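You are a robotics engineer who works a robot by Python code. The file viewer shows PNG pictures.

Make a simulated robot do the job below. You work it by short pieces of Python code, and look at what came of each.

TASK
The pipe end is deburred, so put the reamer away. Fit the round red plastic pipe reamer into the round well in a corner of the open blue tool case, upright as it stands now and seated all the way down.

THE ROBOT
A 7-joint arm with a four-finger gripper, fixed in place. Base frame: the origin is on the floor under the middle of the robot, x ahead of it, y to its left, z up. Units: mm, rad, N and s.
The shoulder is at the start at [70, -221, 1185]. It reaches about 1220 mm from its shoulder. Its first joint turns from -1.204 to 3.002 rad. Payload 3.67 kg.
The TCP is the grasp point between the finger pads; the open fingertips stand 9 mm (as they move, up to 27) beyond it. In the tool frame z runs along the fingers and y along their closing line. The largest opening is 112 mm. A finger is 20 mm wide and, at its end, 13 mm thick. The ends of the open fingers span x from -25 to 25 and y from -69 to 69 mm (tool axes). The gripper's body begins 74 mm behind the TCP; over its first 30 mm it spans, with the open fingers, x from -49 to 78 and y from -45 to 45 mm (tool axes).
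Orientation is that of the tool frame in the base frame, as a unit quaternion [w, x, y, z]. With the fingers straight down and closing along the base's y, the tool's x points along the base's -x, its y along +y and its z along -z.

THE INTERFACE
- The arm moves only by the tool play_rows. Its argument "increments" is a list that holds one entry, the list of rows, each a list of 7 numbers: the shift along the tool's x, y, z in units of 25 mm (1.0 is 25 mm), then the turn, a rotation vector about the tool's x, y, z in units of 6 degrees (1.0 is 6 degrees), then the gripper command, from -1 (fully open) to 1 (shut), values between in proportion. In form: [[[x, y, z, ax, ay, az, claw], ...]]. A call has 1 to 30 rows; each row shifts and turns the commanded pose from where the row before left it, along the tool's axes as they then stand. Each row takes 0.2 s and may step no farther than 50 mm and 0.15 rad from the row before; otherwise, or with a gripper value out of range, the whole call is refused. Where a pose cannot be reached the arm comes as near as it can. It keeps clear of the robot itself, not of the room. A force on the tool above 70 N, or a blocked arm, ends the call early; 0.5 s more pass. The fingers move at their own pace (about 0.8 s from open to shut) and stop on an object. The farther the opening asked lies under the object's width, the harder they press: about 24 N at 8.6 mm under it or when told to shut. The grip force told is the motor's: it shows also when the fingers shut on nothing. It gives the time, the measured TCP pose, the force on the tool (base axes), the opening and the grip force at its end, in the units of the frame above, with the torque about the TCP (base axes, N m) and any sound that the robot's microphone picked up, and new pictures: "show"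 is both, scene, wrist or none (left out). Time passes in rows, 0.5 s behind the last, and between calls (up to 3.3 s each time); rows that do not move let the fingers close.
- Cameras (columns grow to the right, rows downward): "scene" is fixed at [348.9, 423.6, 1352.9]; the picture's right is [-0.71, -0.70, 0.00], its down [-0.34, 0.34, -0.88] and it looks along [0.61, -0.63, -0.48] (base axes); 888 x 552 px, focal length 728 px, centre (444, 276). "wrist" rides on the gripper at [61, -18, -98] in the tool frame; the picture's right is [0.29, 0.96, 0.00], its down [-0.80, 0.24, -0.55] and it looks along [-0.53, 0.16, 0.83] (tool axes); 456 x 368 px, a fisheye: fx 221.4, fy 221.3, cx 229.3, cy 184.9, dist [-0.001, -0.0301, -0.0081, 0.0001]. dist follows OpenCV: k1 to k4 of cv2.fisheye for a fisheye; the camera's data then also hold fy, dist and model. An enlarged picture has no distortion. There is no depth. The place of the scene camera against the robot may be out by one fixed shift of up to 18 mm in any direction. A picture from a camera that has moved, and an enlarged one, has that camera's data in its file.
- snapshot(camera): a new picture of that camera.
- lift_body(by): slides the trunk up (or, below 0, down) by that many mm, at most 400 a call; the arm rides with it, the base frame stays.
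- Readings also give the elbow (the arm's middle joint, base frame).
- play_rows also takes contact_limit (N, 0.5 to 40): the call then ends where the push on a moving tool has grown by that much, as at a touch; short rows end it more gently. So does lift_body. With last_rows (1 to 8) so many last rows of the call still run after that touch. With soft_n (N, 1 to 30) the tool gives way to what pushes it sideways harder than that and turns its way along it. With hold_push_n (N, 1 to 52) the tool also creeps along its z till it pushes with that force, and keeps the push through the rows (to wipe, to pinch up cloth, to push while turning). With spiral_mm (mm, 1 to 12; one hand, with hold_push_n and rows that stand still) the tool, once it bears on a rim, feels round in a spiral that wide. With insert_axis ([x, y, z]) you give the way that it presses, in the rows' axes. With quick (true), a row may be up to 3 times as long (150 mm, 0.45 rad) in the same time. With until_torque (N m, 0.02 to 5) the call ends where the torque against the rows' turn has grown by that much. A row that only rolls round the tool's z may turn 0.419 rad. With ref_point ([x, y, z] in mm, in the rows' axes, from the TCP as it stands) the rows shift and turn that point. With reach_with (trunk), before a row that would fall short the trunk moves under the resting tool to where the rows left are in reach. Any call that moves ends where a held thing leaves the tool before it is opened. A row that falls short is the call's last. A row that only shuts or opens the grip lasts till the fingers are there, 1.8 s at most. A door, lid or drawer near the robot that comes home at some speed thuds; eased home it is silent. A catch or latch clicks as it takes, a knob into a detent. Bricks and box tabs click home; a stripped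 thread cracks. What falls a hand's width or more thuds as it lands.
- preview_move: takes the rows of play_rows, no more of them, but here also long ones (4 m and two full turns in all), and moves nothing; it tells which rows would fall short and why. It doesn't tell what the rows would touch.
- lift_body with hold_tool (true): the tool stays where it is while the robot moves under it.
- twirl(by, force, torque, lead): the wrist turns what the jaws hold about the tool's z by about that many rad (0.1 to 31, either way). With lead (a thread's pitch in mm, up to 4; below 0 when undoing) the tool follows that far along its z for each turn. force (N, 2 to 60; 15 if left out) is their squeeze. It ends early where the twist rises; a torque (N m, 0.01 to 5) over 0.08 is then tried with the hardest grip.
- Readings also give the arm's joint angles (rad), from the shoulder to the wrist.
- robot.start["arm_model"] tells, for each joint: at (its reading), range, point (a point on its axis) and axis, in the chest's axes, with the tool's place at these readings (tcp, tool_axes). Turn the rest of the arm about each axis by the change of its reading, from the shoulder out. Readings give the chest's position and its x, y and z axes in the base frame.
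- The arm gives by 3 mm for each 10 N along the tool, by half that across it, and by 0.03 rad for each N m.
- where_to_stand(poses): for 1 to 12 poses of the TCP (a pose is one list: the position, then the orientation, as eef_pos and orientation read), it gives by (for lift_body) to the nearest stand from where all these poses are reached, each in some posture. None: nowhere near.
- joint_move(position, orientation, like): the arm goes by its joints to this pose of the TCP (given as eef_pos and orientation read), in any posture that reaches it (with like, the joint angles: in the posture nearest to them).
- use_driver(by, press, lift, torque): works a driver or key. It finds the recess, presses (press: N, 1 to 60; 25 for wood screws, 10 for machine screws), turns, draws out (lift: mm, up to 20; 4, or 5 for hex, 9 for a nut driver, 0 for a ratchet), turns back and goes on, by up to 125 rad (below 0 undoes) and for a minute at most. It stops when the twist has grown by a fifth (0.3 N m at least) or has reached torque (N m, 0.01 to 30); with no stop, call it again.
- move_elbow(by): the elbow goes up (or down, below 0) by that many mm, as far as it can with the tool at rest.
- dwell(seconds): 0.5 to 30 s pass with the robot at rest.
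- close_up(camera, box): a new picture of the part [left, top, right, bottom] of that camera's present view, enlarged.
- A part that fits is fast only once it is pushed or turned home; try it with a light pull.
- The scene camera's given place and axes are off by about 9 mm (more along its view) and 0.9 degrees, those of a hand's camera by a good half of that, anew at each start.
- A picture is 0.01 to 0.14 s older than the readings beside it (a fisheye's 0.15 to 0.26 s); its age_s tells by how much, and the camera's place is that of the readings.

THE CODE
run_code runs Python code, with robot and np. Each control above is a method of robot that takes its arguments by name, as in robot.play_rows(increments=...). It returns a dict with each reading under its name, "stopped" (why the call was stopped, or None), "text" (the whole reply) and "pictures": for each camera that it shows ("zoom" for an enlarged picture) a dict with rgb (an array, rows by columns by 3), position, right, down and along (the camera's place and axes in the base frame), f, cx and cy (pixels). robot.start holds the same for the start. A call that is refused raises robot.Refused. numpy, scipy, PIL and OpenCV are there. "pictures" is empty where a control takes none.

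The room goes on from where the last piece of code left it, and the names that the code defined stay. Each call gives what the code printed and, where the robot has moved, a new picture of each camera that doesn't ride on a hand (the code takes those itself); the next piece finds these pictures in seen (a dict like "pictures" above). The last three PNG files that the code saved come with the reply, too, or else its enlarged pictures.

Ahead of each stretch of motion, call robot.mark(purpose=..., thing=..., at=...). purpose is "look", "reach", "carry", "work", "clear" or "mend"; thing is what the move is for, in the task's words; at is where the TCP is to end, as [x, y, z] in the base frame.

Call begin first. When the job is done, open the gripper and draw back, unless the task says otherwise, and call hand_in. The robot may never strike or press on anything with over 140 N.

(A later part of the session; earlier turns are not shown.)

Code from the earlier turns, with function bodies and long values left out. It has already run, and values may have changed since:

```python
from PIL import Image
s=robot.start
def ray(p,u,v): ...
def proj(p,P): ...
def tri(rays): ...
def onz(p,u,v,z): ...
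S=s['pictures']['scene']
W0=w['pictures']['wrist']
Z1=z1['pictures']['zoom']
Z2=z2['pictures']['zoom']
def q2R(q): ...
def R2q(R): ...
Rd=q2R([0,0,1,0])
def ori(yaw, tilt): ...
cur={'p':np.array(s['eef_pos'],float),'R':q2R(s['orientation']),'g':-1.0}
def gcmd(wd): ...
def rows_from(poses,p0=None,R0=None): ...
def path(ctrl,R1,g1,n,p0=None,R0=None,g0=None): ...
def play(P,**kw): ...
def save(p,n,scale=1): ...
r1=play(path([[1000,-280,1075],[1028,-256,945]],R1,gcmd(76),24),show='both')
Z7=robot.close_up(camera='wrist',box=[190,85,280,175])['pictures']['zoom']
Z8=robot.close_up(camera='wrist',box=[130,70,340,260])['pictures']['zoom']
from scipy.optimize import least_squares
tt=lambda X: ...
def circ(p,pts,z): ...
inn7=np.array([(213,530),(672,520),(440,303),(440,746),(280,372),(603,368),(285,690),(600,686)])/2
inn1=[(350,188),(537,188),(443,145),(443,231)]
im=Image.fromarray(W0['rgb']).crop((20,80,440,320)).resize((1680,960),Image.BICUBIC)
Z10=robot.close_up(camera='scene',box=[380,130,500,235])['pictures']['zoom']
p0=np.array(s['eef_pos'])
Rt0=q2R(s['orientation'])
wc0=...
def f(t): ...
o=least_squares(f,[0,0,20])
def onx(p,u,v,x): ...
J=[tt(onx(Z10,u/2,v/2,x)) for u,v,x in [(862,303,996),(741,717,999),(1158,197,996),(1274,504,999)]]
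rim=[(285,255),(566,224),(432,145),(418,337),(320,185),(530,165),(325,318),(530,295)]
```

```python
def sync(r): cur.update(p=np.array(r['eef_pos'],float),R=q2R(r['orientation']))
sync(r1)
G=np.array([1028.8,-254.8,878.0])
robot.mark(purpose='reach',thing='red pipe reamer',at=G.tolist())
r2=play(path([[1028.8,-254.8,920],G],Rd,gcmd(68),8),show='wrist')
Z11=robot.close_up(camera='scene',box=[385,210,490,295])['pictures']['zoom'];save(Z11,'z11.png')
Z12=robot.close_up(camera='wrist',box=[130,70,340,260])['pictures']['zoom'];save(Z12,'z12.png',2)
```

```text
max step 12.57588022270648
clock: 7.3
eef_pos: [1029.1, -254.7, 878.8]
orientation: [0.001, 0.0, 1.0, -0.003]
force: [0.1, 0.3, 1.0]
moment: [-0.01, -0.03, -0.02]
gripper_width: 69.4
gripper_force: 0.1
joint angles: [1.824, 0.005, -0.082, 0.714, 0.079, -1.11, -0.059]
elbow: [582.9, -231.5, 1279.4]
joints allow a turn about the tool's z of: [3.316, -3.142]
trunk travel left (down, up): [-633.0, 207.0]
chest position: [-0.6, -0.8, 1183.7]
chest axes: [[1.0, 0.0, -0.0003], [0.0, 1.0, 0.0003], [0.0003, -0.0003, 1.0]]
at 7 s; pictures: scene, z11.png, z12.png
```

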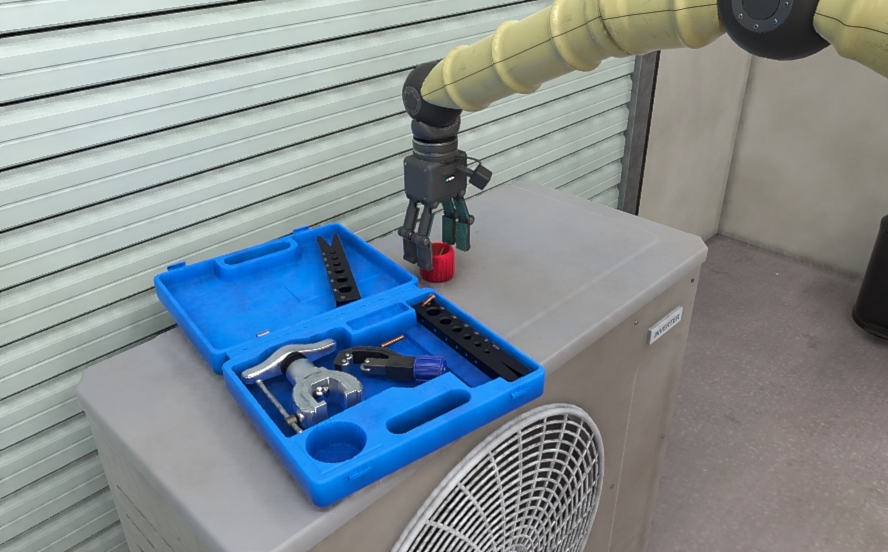

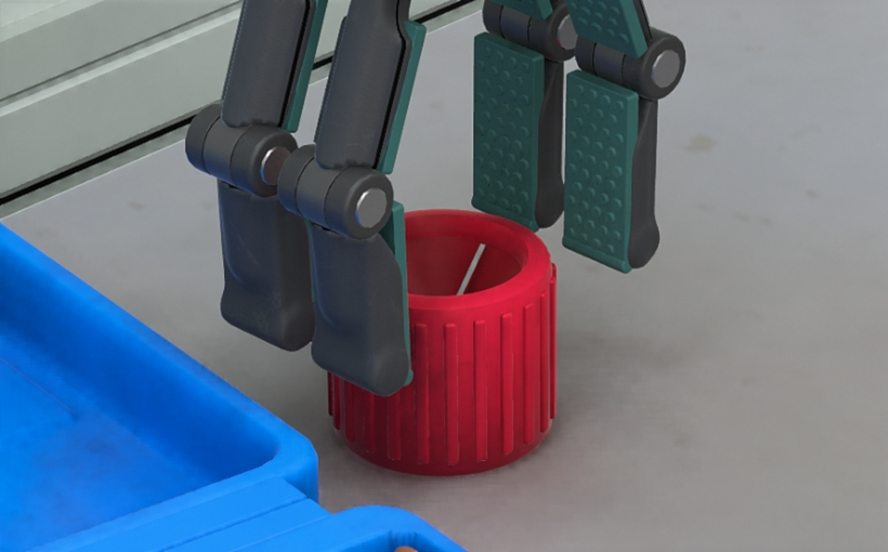

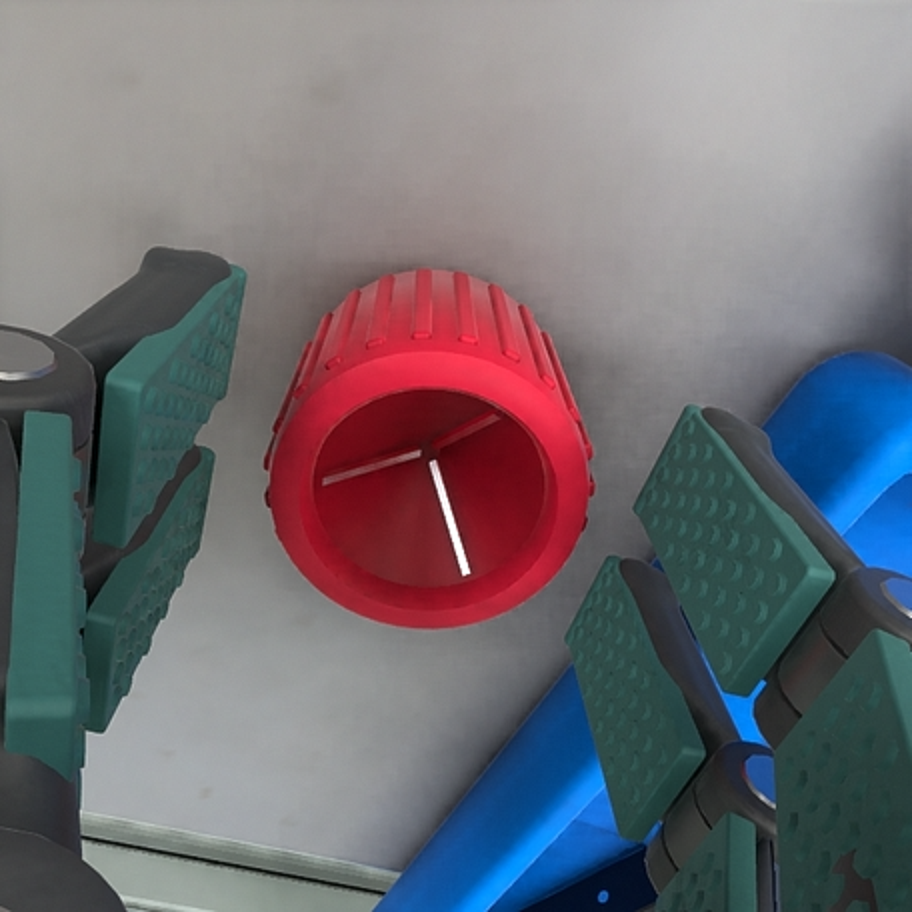

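```python
p2=np.array(r2['eef_pos']);Rt2=q2R(r2['orientation']);t2=lambda X:Rt2.inv().apply(X-p2)
wc2={(25,-1):(246,270),(5,-1):(224,395),(-5,-1):(214,452),(-25,-1):(198,552),(25,1):(688,406),(5,1):(633,508),(-5,1):(609,557),(-25,1):(565,640)}
sc2={(25,-1):(624,273),(5,-1):(563,245),(-5,-1):(531,232),(-25,-1):(472,205),(25,1):(412,381)}
for k in sc2:
    X,e=tri([ray(Z12,wc2[k][0]/2,wc2[k][1]/2),ray(Z11,*sc2[k])]);print(k,t2(X).round(1),np.round(e,1))
inn12=np.array([(303,510),(557,495),(430,387),(430,608),(345,420),(520,425),(345,580),(520,572)])/2
for z in (868,870,872,874):
    c,e=circ(Z12,inn12,z);print(z,c,e,t2(np.array([*c[:2],z])),circ(Z7,inn7,z)[0])
```

```text
(25, -1) [ 26.  -32.2  13.8] [0. 0.]
(5, -1) [  6.8 -32.3  13.4] [0. 0.]
(-5, -1) [ -3.5 -32.3  13.7] [0.1 0.1]
(-25, -1) [-22.8 -32.2  13.3] [0. 0.]
(25, 1) [25.6 36.4 15. ] [0.6 0.6]
868 [1030.82604097 -251.9222426    20.3084382 ] 0.2602052960997005 [-1.7044544   2.84251711 10.78656967] [1030.56873447 -253.07407373   20.5323491 ]
870 [1029.71042826 -252.25003512   19.94019816] 0.2554871583644432 [-0.59284191  2.50272392  8.7863452 ] [1029.86719817 -253.33858753   20.29648065]
872 [1028.59481555 -252.57782764   19.57195812] 0.2507690206291798 [0.51877057 2.16293073 6.78612074] [1029.16566188 -253.60310133   20.06061219]
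874 [1027.47920284 -252.90562016   19.20371808] 0.24605088289391464 [1.63038306 1.82313753 4.78589627] [1028.46412558 -253.86761513   19.82474373]
at 7 s; pictures: none, as the robot has not moved
```

```python
sync(r2)
G=np.array([1029.8,-254.6,875.3])
robot.mark(purpose='reach',thing='red pipe reamer',at=G.tolist())
r3=play([(G,Rd,gcmd(62)),(G,Rd,gcmd(50)),(G,Rd,gcmd(38)),(G,Rd,gcmd(38))],show='wrist')
Z13=robot.close_up(camera='scene',box=[385,210,490,295])['pictures']['zoom'];save(Z13,'z13.png')
Z14=robot.close_up(camera='wrist',box=[130,70,340,260])['pictures']['zoom'];save(Z14,'z14.png',2)
```

```text
max step 3.5707142142714337
clock: 8.4
eef_pos: [1031.2, -253.5, 875.2]
orientation: [0.001, 0.001, 1.0, 0.002]
force: [0.3, 0.5, 1.2]
mean force: [-0.77, 0.03, 0.45]
moment: [0.05, 0.02, 0.04]
gripper_width: 52.6
gripper_force: 23.6
joint angles: [1.813, 0.009, -0.075, 0.698, 0.082, -1.117, -0.063]
elbow: [583.9, -230.2, 1273.8]
joints allow a turn about the tool's z of: [3.316, -3.142]
trunk travel left (down, up): [-633.0, 207.0]
chest position: [-0.8, -0.7, 1183.7]
chest axes: [[1.0, 0.0, -0.0002], [0.0, 1.0, 0.0002], [0.0002, -0.0002, 1.0]]
at 8 s; pictures: scene, z13.png, z14.png
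```

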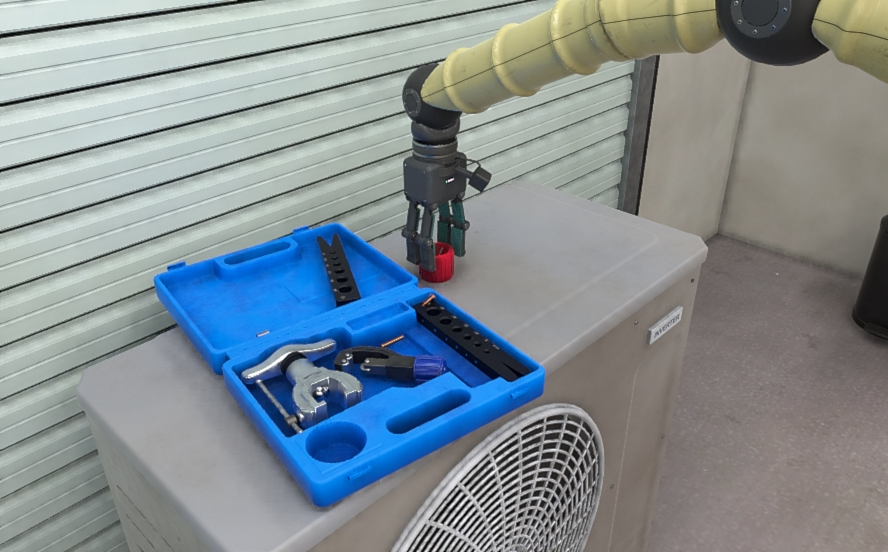

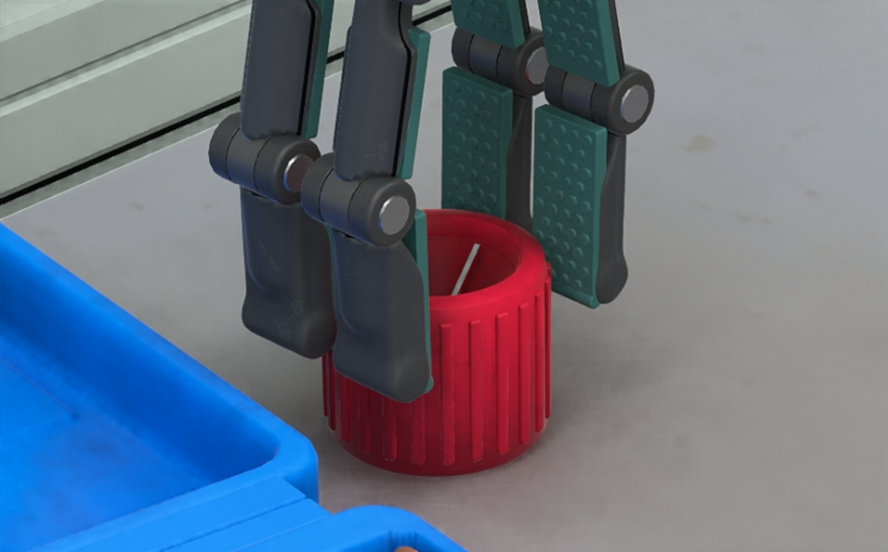

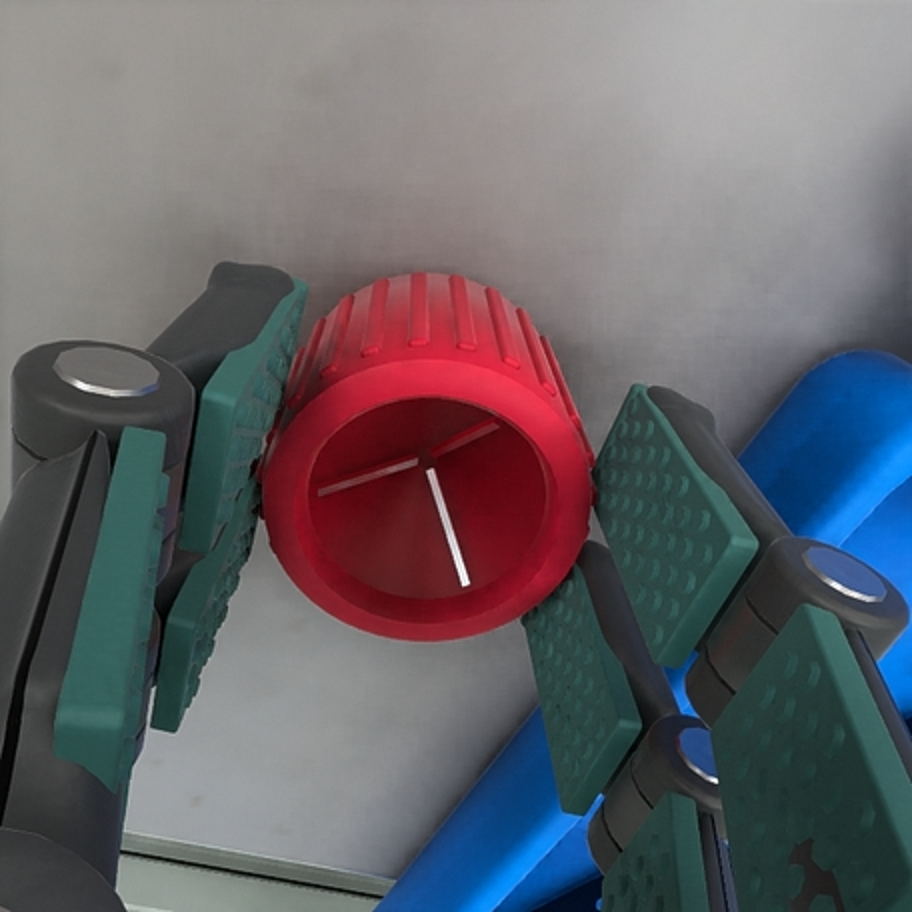

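```python
sync(r3)
a=cur['p'].copy();T=np.array([816.5,101.5,935.0])
P=path([a+[0,0,70],a+[0,0,140],T+[0,0,80],T+[0,0,40],T],Rd,gcmd(38),26)
pv=robot.preview_move(increments=[rows_from(P)]);print(pv['text'])
print(np.round([p[0] for p in P]))
if 'every row' in pv['text']:
    robot.mark(purpose='carry',thing='red pipe reamer',at=T.tolist())
    r4=play(P,show='wrist')
    Z15=robot.close_up(camera='scene',box=[255,340,415,490])['pictures']['zoom'];save(Z15,'z15.png',2)
    Z16=robot.close_up(camera='wrist',box=[160,70,310,230])['pictures']['zoom'];save(Z16,'z16.png',2)
```

```text
every row is in reach
[[1031. -253.  877.]
 [1031. -253.  881.]
 [1031. -253.  888.]
 [1031. -253.  897.]
 [1030. -251.  908.]
 [1027. -246.  921.]
 [1022. -238.  934.]
 [1014. -225.  947.]
 [1003. -206.  960.]
 [ 987. -181.  971.]
 [ 968. -150.  980.]
 [ 947. -114.  987.]
 [ 924.  -76.  991.]
 [ 901.  -38.  992.]
 [ 879.   -2.  991.]
 [ 861.   29.  988.]
 [ 845.   54.  982.]
 [ 834.   73.  976.]
 [ 826.   86.  968.]
 [ 821.   94.  961.]
 [ 818.   99.  954.]
 [ 817.  101.  948.]
 [ 817.  101.  942.]
 [ 817.  101.  938.]
 [ 817.  101.  936.]
 [ 816.  102.  935.]]
max step 44.58029453647007
clock: 10.5
eef_pos: [1005.2, -213.6, 956.1]
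orientation: [0.002, 0.0, 1.0, -0.001]
force: [-0.7, 0.3, 0.2]
moment: [0.0, -0.04, -0.04]
gripper_width: 38.1
gripper_force: 0.0
joint angles: [1.984, -0.04, -0.066, 0.883, 0.084, -1.1, -0.03]
elbow: [560.1, -203.9, 1361.6]
joints allow a turn about the tool's z of: [3.316, -3.316]
trunk travel left (down, up): [-633.0, 207.0]
chest position: [-1.6, 0.8, 1184.7]
chest axes: [[1.0, -0.0002, 0.0006], [0.0002, 1.0, -0.0002], [-0.0006, 0.0002, 1.0]]
stopped in row 9: the held thing left the tool; the commanded pose is now the measured one
at 10 s; pictures: scene, z15.png, z16.png
```

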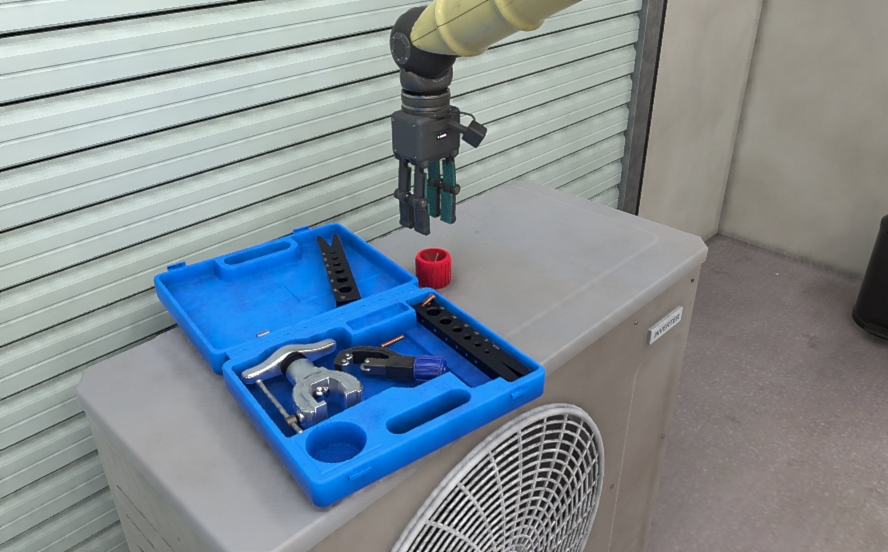

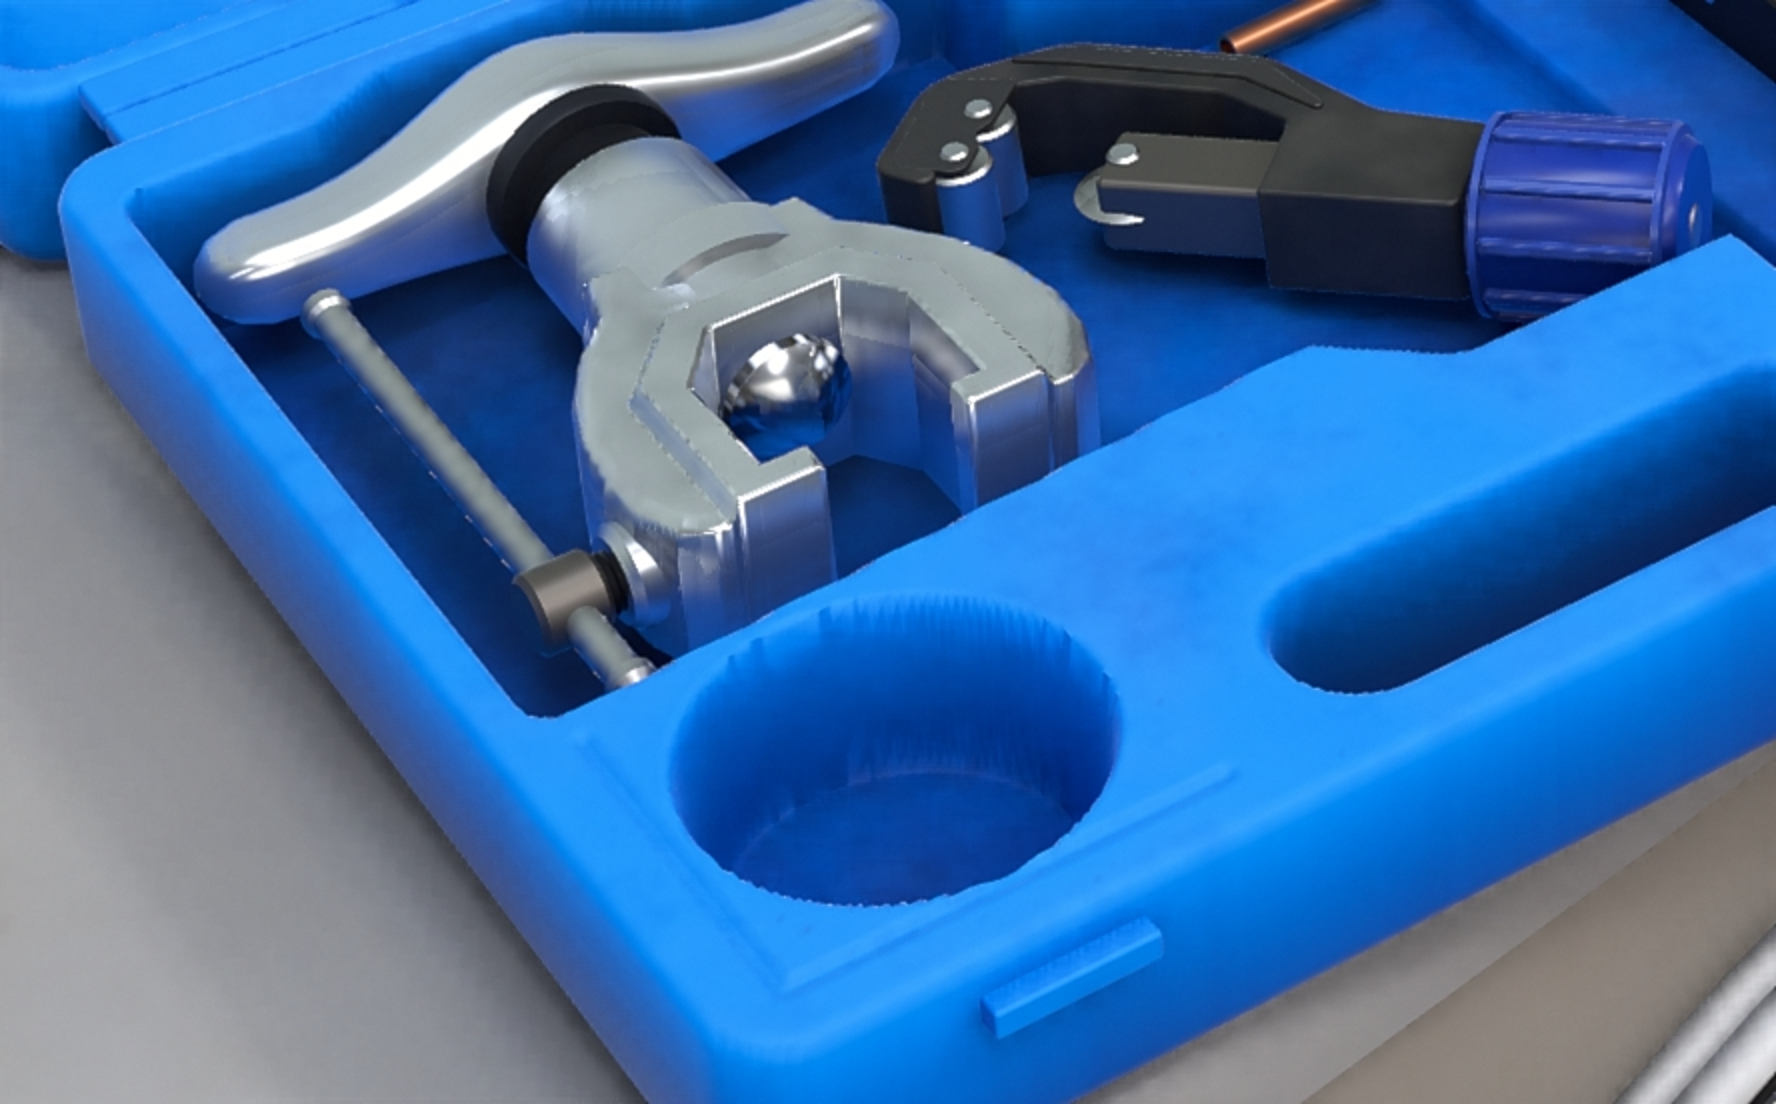

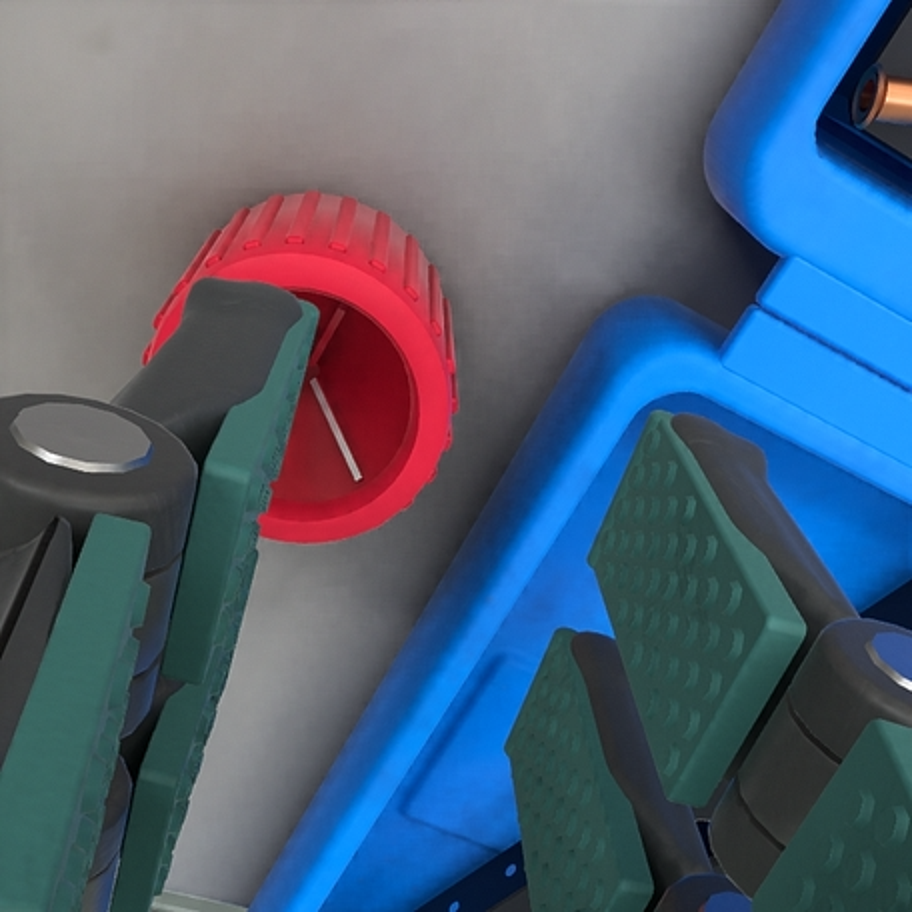

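```python
Z17=robot.close_up(camera='scene',box=[392,222,482,302])['pictures']['zoom'];save(Z17,'z17.png')
Z18=robot.close_up(camera='wrist',box=[165,85,275,195])['pictures']['zoom'];save(Z18,'z18.png',2)
Image.fromarray(np.concatenate([Z11['rgb'][:,150:700],Z13['rgb'][:,150:700]],1)).resize((1650,828),Image.BICUBIC).save('cmp.png')
```

```text
at 10 s; pictures: z17.png, z18.png, cmp.png
```

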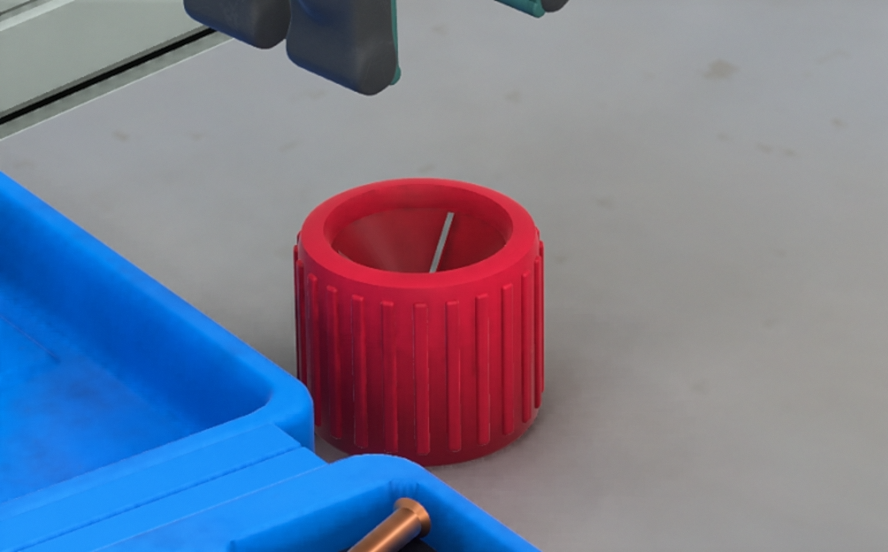

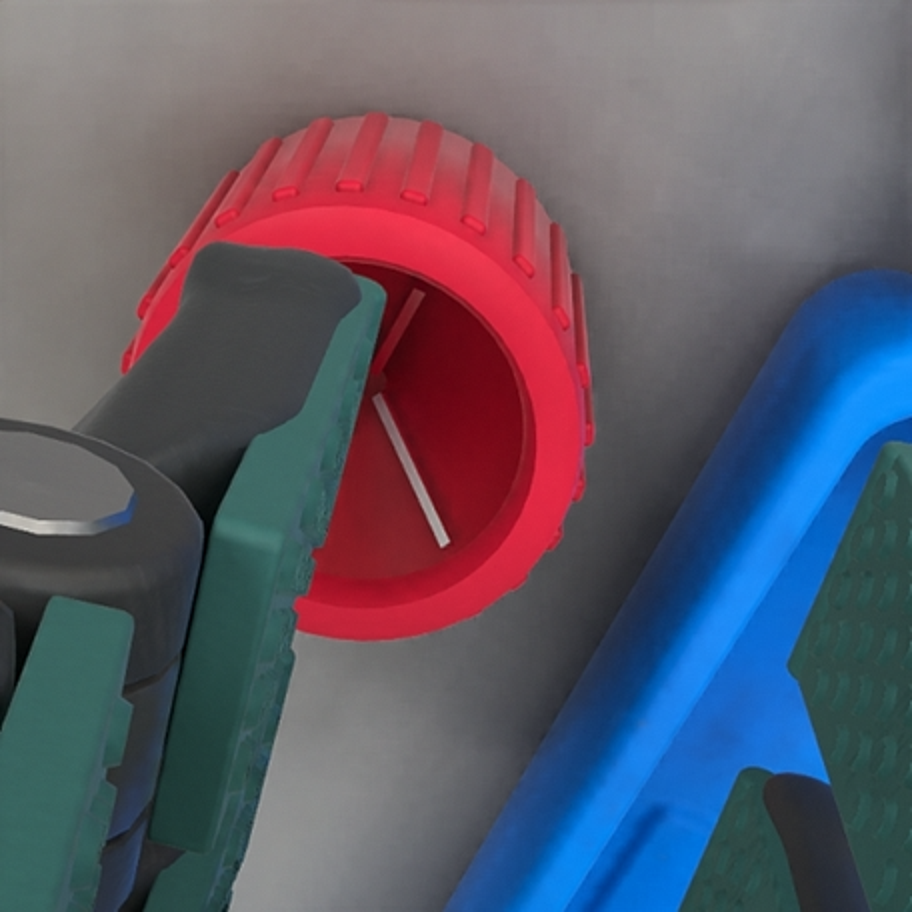

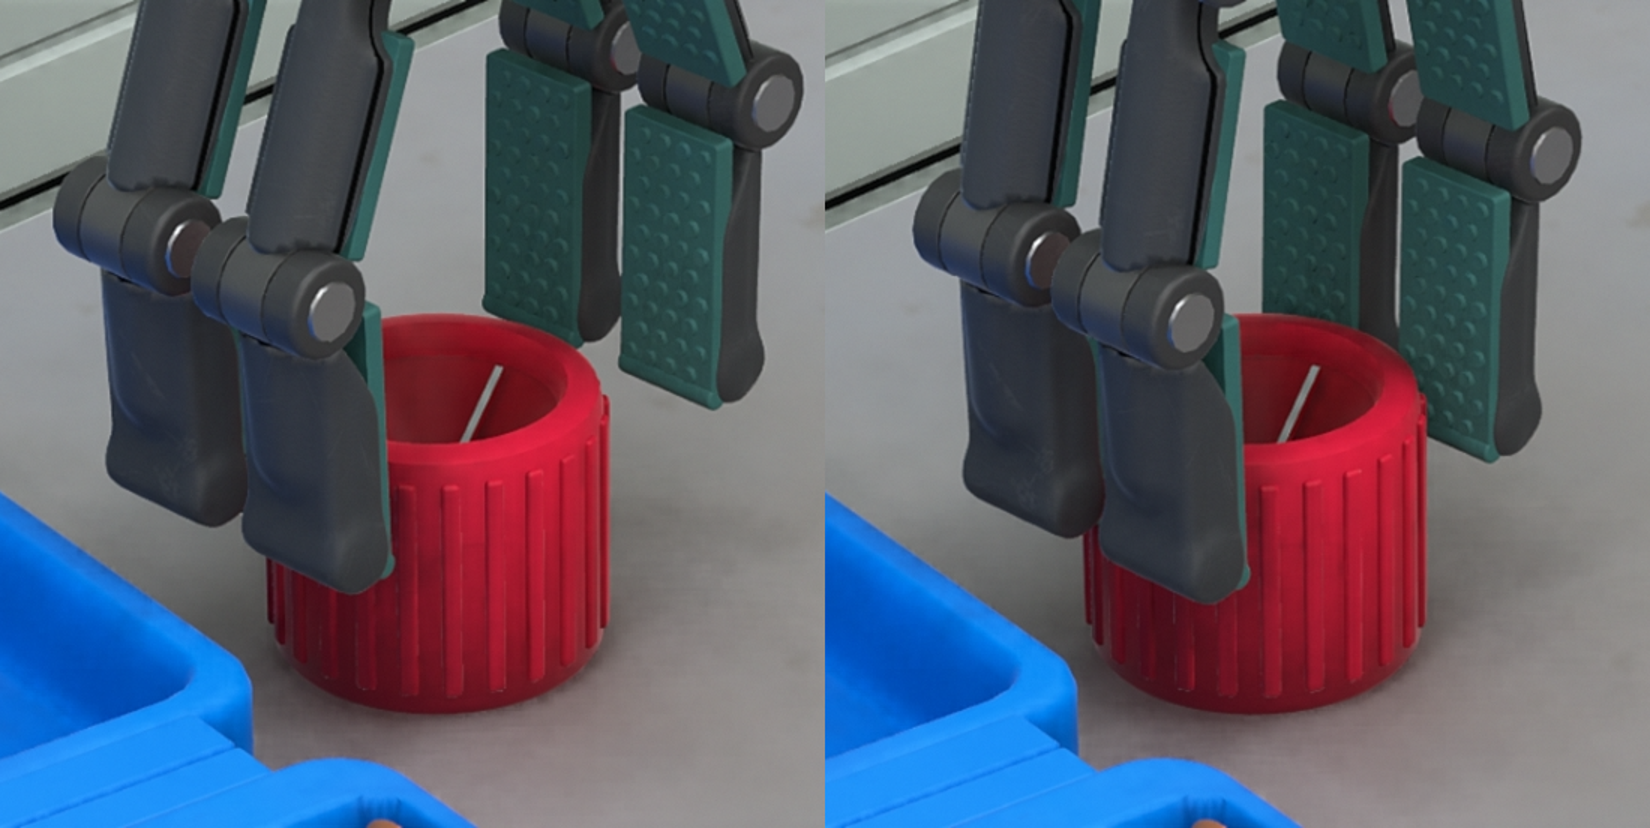

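```python
inn17=[(323,227),(513,227),(418,183),(418,272)]
c_old=circ(Z1,inn1,871)[0];c_new=circ(Z17,inn17,871)[0];print(c_old,c_new,c_new-c_old)
inn18=np.array([(330,257),(420,275),(500,335),(538,430),(520,515),(460,583),(365,610),(310,602)])/2
print(circ(Z18,inn18,871))
for z in (840,850,858):
    print([onz(Z18,u/2,v/2,z).round(1) for u,v in [(800,310),(700,470),(580,672),(447,908)]])
```

```text
[1031.56852532 -256.13684978   20.31139985] [1022.25000364 -239.20107653   20.35690951] [-9.31852168 16.93577325  0.04550966]
(array([1019.20712395, -231.3159845 ,   21.16700758]), 0.10527266752655992)
[array([ 997.1, -180.6,  840. ]), array([1021.3, -185.5,  840. ]), array([1055.7, -191.7,  840. ]), array([1103. , -199.1,  840. ])]
[array([ 994.8, -182.9,  850. ]), array([1017.8, -187.6,  850. ]), array([1050.6, -193.5,  850. ]), array([1095.7, -200.6,  850. ])]
[array([ 992.9, -184.7,  858. ]), array([1015. , -189.3,  858. ]), array([1046.6, -194.9,  858. ]), array([1089.9, -201.8,  858. ])]
at 10 s; pictures: none, as the robot has not moved
```

```python
sync(r4)
G=np.array([1021.0,-237.4,865.0]);Rg=ori(70,0)
Pp=path([[1021,-237.4,950],[1021,-237.4,945],[1021,-237.4,935],G],Rg,gcmd(74),20)
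Pr=path([G],Rg,gcmd(74),13)
P=[(Pp[i][0],Pr[min(i,12)][1],gcmd(74)) for i in range(20)]
print(np.round([p[0] for p in P]))
pv=robot.preview_move(increments=[rows_from(P)]);print(pv['text'])
if 'every row' in pv['text']:
    robot.mark(purpose='mend',thing='red pipe reamer',at=G.tolist())
    r5=play(P,show='wrist')
    Z19=robot.close_up(camera='scene',box=[385,210,490,295])['pictures']['zoom'];save(Z19,'z19.png')
    Z20=robot.close_up(camera='wrist',box=[130,70,340,260])['pictures']['zoom'];save(Z20,'z20.png',2)
```

```text
[[1006. -214.  956.]
 [1007. -216.  955.]
 [1009. -219.  955.]
 [1011. -222.  954.]
 [1013. -225.  952.]
 [1015. -228.  951.]
 [1017. -231.  949.]
 [1018. -233.  947.]
 [1019. -235.  943.]
 [1020. -236.  939.]
 [1020. -237.  934.]
 [1021. -237.  928.]
 [1021. -237.  920.]
 [1021. -237.  911.]
 [1021. -237.  901.]
 [1021. -237.  890.]
 [1021. -237.  881.]
 [1021. -237.  873.]
 [1021. -237.  867.]
 [1021. -237.  865.]]
every row is in reach
max step 10.303043844546139
clock: 15.1
eef_pos: [1022.2, -236.7, 863.5]
orientation: [0.0, -0.575, 0.818, 0.001]
force: [-0.4, 0.9, -0.4]
moment: [0.01, 0.03, 0.0]
gripper_width: 74.0
gripper_force: 0.0
joint angles: [1.82, 0.073, 0.148, 0.744, -0.18, -1.086, -1.175]
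elbow: [580.3, -256.2, 1279.1]
joints allow a turn about the tool's z of: [4.538, -1.92]
trunk travel left (down, up): [-633.0, 207.0]
chest position: [0.7, -1.6, 1185.7]
chest axes: [[1.0, 0.0, -0.0002], [0.0, 1.0, 0.0003], [0.0002, -0.0003, 1.0]]
at 15 s; pictures: scene, z19.png, z20.png
```

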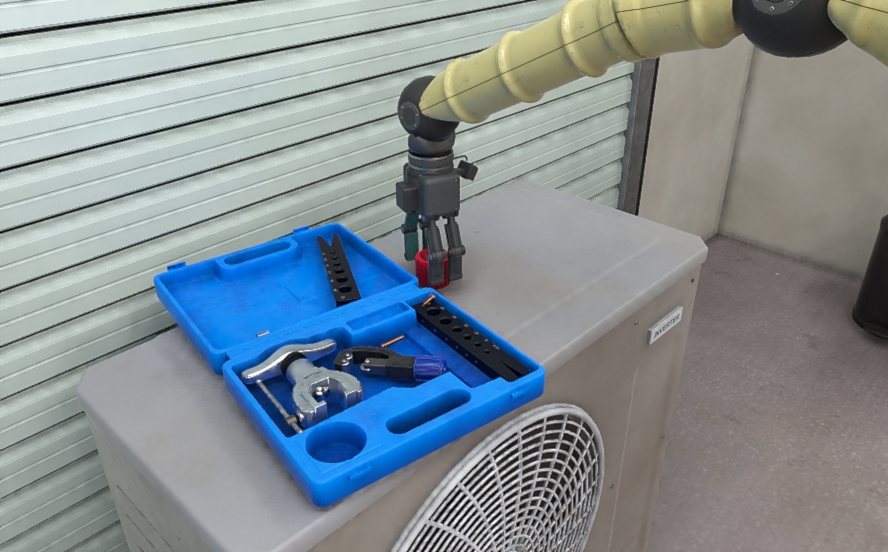

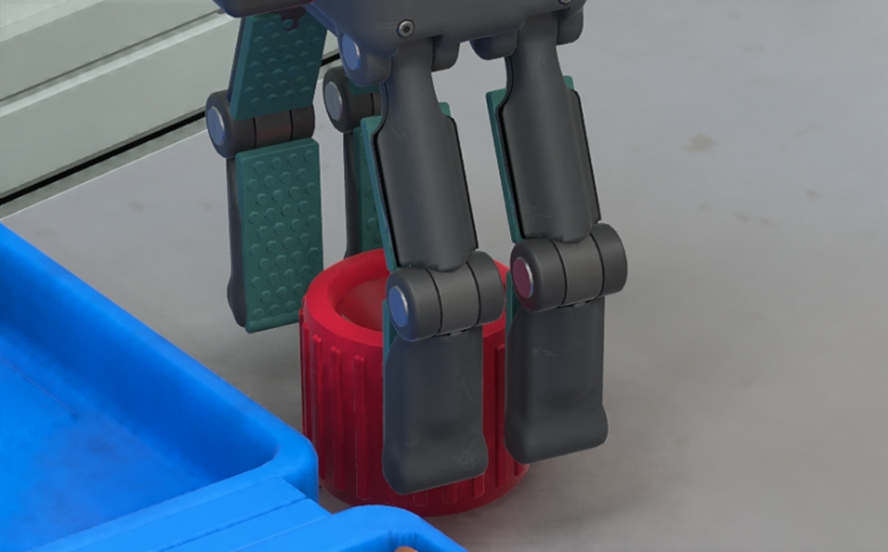

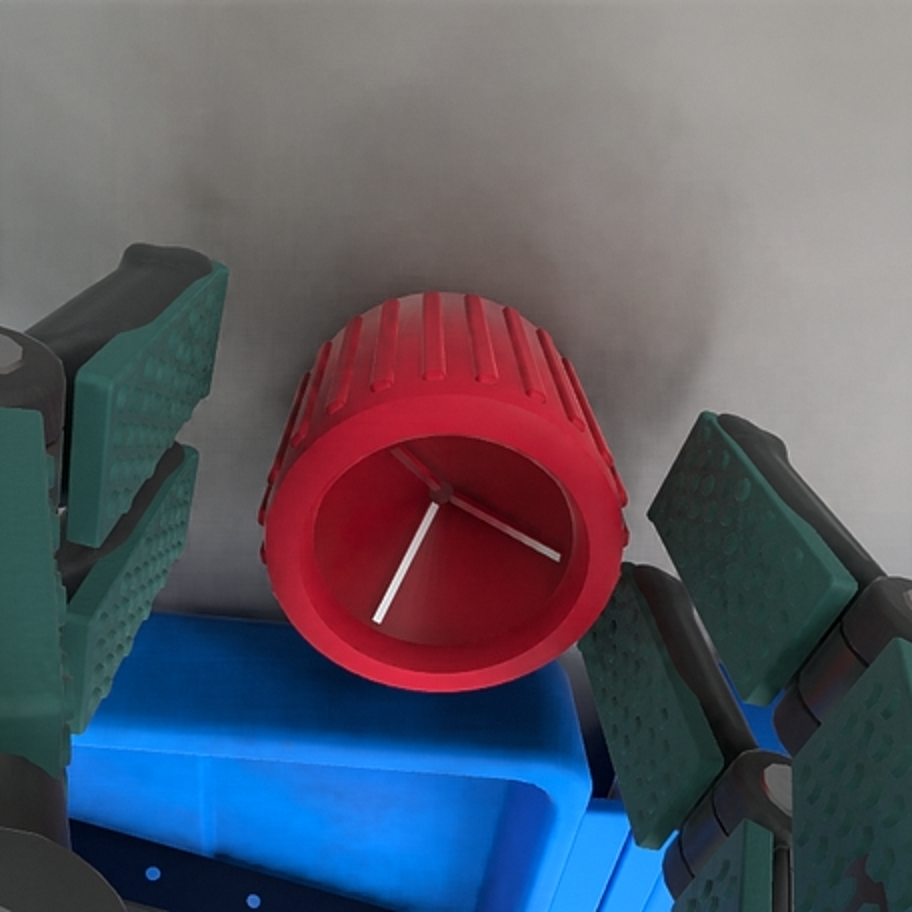

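```python
def toolf(r): 
    p=np.array(r['eef_pos']);R=q2R(r['orientation']);return lambda X:R.inv().apply(np.array(X)-p)
inn20=np.array([(300,560),(586,550),(443,436),(443,675),(345,472),(545,476),(345,642),(545,638)])/2
for z in (868,870,872):
    c,e=circ(Z20,inn20,z);print(z,c,e,toolf(r5)([*c[:2],z]))
inn14=np.array([(298,520),(559,508),(428,397),(428,622),(340,430),(520,434),(340,592),(520,586)])/2
for z in (870,):
    c,e=circ(Z14,inn14,z);print('first grip',z,c,e,toolf(r3)([*c[:2],z]))
```

```text
868 [1021.20911173 -234.15235178   20.77541829] 0.19941094178840393 [-2.06684871  1.802315   -4.4946822 ]
870 [1021.19195136 -235.5446667    20.33479436] 0.19518165352141198 [-0.75326089  1.35032095 -6.49693685]
872 [1021.17479098 -236.93698161   19.89417043] 0.19095236525443163 [ 0.56032694  0.89832691 -8.49919151]
first grip 870 [1030.82622747 -251.4171143    20.13140519] 0.20821118807163386 [0.38832425 2.06130855 5.20752629]
at 15 s; pictures: none, as the robot has not moved
```

```python
sync(r5)
robot.mark(purpose='mend',thing='red pipe reamer',at=cur['p'].tolist())
r6=robot.play_rows(increments=[[[0,0,0,0,0,0,1.0]]*2]);print(r6['text']);cur['g']=1.0
Z21=robot.close_up(camera='wrist',box=[130,70,340,260])['pictures']['zoom']
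sync(r6);L=cur['p']+[0,0,15]
robot.mark(purpose='carry',thing='red pipe reamer',at=L.tolist())
r7=play(path([L],Rg,1.0,4))
Z22=robot.close_up(camera='wrist',box=[130,70,340,260])['pictures']['zoom']
Image.fromarray(np.concatenate([Z21['rgb'],Z22['rgb']],1)).resize((1824,912),Image.BICUBIC).save('cmp.png')
Z23=robot.close_up(camera='scene',box=[385,210,490,295])['pictures']['zoom'];save(Z23,'z23.png')
def red(p):
    a=p['rgb'].astype(int);m=(a[...,0]>1.8*a[...,1])&(a[...,0]>1.5*a[...,2])&(a[...,0]>50);v,u=np.nonzero(m);return m.sum(),u.mean().round(2),v.mean().round(2),v.min(),v.max()
print(red(Z20),red(Z21),red(Z22))
```

```text
clock: 16.4
eef_pos: [1021.9, -236.7, 863.4]
orientation: [0.0, -0.575, 0.818, -0.001]
force: [-0.2, -0.6, 0.3]
mean force: [0.02, -0.21, 0.4]
moment: [-0.02, -0.01, 0.01]
gripper_width: 52.5
gripper_force: 23.2
joint angles: [1.822, 0.072, 0.147, 0.75, -0.182, -1.08, -1.171]
elbow: [582.0, -253.7, 1278.3]
joints allow a turn about the tool's z of: [4.538, -1.92]
trunk travel left (down, up): [-633.0, 207.0]
chest position: [0.7, -1.6, 1185.6]
chest axes: [[1.0, 0.0, -0.0003], [0.0, 1.0, 0.0003], [0.0003, -0.0003, 1.0]]
max step 5.156250000000001
clock: 17.5
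eef_pos: [1023.8, -236.7, 877.3]
orientation: [0.0, -0.575, 0.818, -0.001]
force: [0.1, 0.6, -0.5]
moment: [0.01, 0.01, -0.01]
gripper_width: 52.5
gripper_force: 23.9
joint angles: [1.84, 0.073, 0.147, 0.756, -0.182, -1.093, -1.171]
elbow: [579.8, -255.0, 1290.1]
joints allow a turn about the tool's z of: [4.538, -1.92]
trunk travel left (down, up): [-633.0, 207.0]
chest position: [0.8, -1.6, 1185.7]
chest axes: [[1.0, 0.0, -0.0003], [0.0, 1.0, 0.0003], [0.0003, -0.0003, 1.0]]
(np.int64(27573), np.float64(221.28), np.float64(250.09), np.int64(146), np.int64(392)) (np.int64(27408), np.float64(216.64), np.float64(247.24), np.int64(142), np.int64(373)) (np.int64(27543), np.float64(216.62), np.float64(246.48), np.int64(142), np.int64(372))
at 18 s; pictures: scene, cmp.png, z23.png
```

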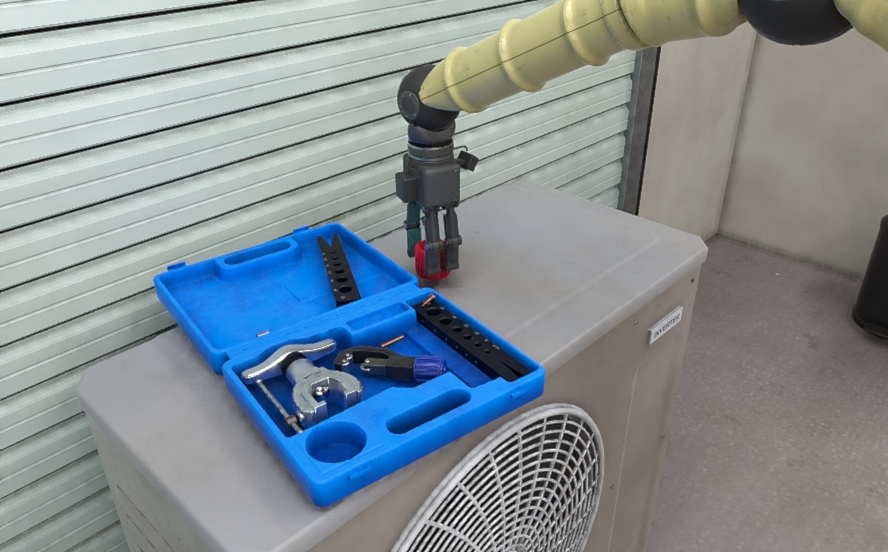

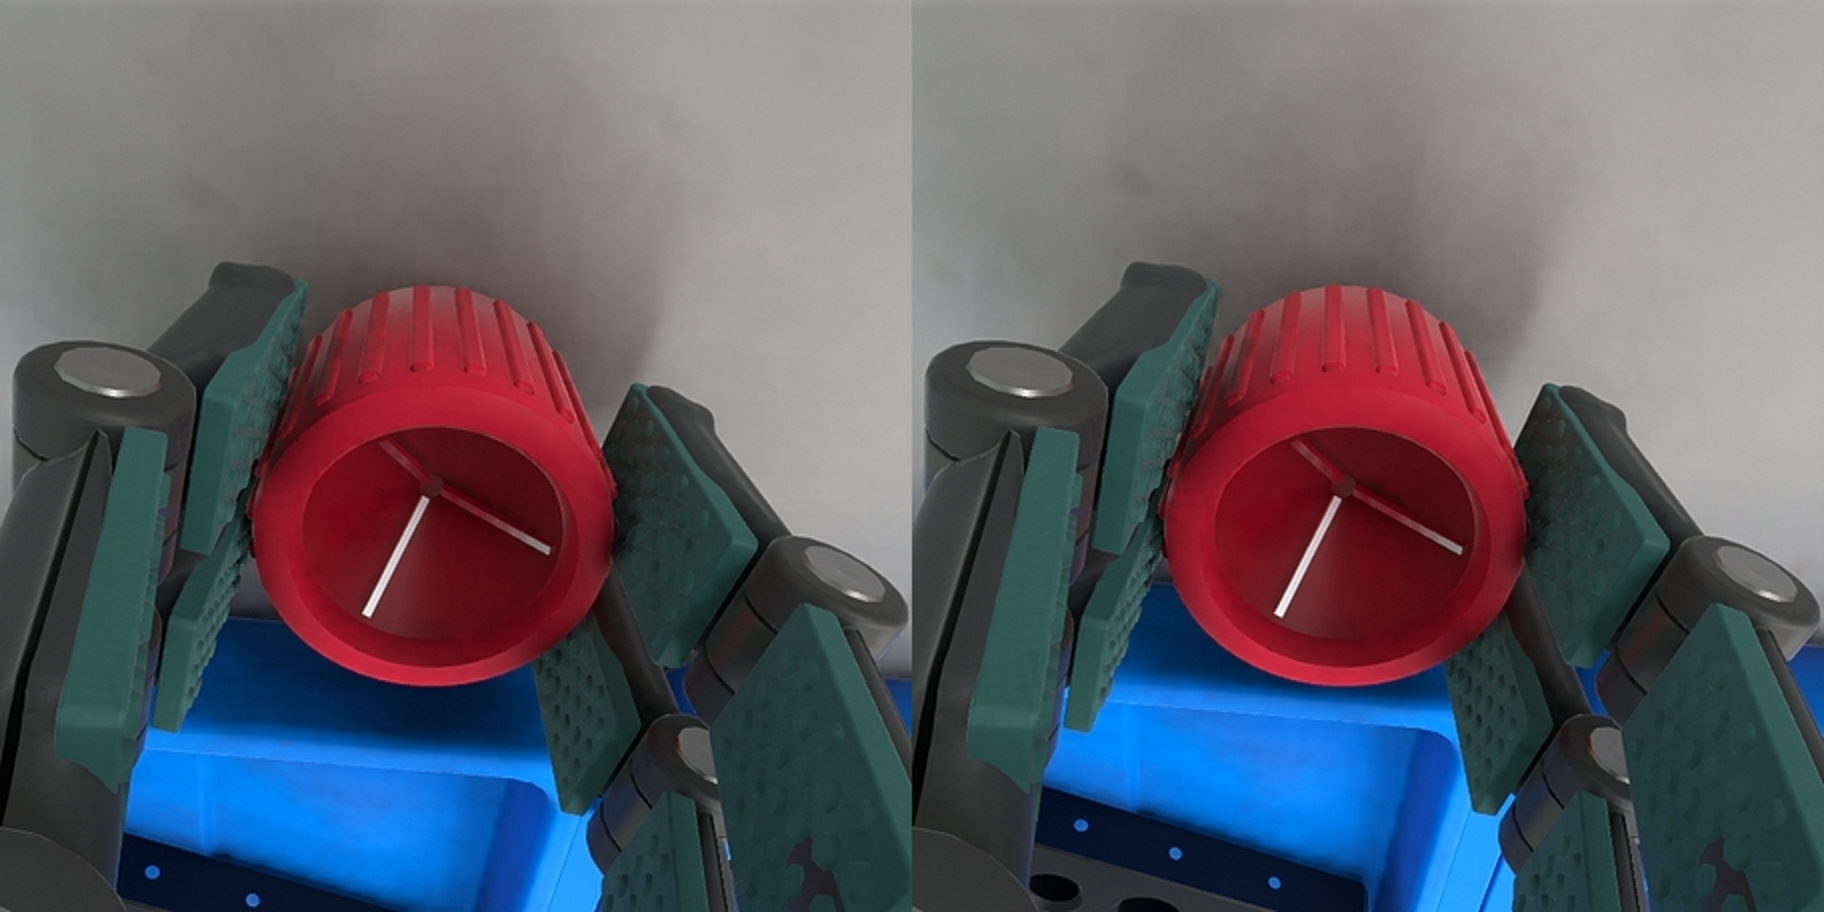

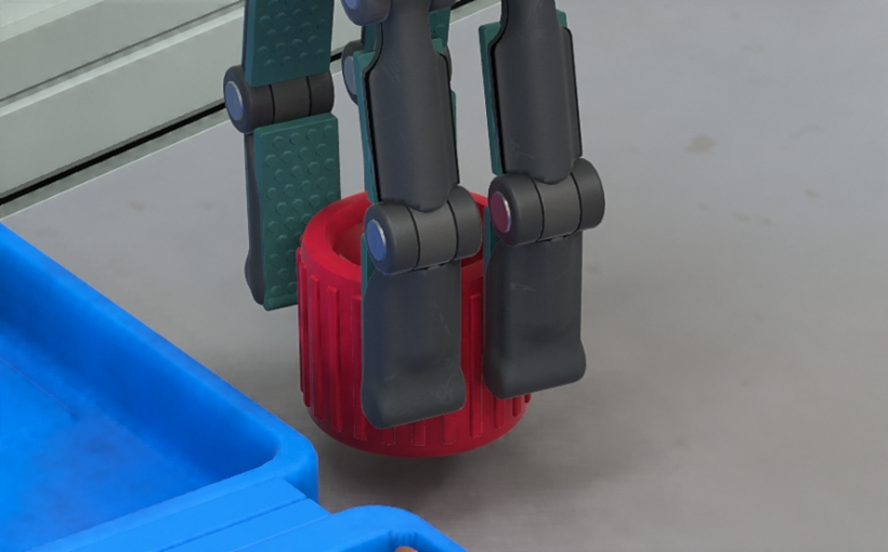

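```python
Z24=robot.close_up(camera='wrist',box=[130,70,340,260])['pictures']['zoom'];print(red(Z24))
print([onz(Z15,740/2,500/2,z).round(1) for z in (860,865,870)],[onz(Z15,822/2,463/2,z).round(1) for z in (860,865,870)])
sync(r7)
a=cur['p'].copy();T=np.array([816.5,101.5,920.0])
P=path([a+[0,0,70],a+[0,-10,110],T+[0,0,45],T+[0,0,25],T],Rg,1.0,30)
pv=robot.preview_move(increments=[rows_from(P)]);print(pv['text'])
print(np.round([p[0] for p in P]).tolist())
if 'every row' in pv['text'] and abs(red(Z24)[3]-142)<2:
    robot.mark(purpose='carry',thing='red pipe reamer',at=T.tolist())
    r8=play(P,show='wrist')
    Z25=robot.close_up(camera='scene',box=[270,370,410,490])['pictures']['zoom'];save(Z25,'z25.png',2)
    Z26=robot.close_up(camera='wrist',box=[130,70,340,260])['pictures']['zoom'];save(Z26,'z26.png',2);print(red(Z26))
```

```text
(np.int64(27555), np.float64(216.62), np.float64(246.5), np.int64(142), np.int64(372))
[array([873.6,  84.8, 860. ]), array([868.3,  88.3, 865. ]), array([863. ,  91.7, 870. ])] [array([872. ,  71.4, 860. ]), array([866.7,  75. , 865. ]), array([861.4,  78.5, 870. ])]
every row is in reach
[[1024.0, -237.0, 878.0], [1024.0, -237.0, 882.0], [1024.0, -237.0, 887.0], [1024.0, -237.0, 894.0], [1023.0, -236.0, 901.0], [1022.0, -234.0, 910.0], [1019.0, -231.0, 919.0], [1015.0, -225.0, 928.0], [1009.0, -215.0, 937.0], [1000.0, -201.0, 944.0], [989.0, -183.0, 951.0], [974.0, -159.0, 956.0], [958.0, -132.0, 959.0], [939.0, -102.0, 961.0], [920.0, -71.0, 962.0], [901.0, -39.0, 961.0], [883.0, -9.0, 959.0], [866.0, 19.0, 956.0], [852.0, 43.0, 953.0], [840.0, 62.0, 949.0], [831.0, 77.0, 945.0], [825.0, 87.0, 940.0], [821.0, 94.0, 936.0], [818.0, 98.0, 933.0], [817.0, 100.0, 929.0], [817.0, 101.0, 926.0], [817.0, 101.0, 923.0], [817.0, 101.0, 922.0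], [817.0, 101.0, 920.0], [816.0, 102.0, 920.0]]
max step 37.209551069802046
clock: 23.7
eef_pos: [817.5, 101.9, 922.3]
orientation: [0.001, -0.571, 0.821, 0.004]
force: [-0.3, 0.3, -0.7]
moment: [0.03, 0.02, -0.04]
gripper_width: 52.5
gripper_force: 23.3
joint angles: [2.197, -0.244, 0.351, 1.391, -0.194, -0.803, -0.679]
elbow: [496.3, -83.1, 1452.0]
joints allow a turn about the tool's z of: [0.524, -2.793]
trunk travel left (down, up): [-633.0, 207.0]
chest position: [0.8, -1.2, 1185.9]
chest axes: [[1.0, 0.0, -0.0003], [0.0, 1.0, 0.0], [0.0003, 0.0, 1.0]]
(np.int64(26020), np.float64(216.91), np.float64(251.14), np.int64(144), np.int64(342))
at 24 s; pictures: scene, z25.png, z26.png
```

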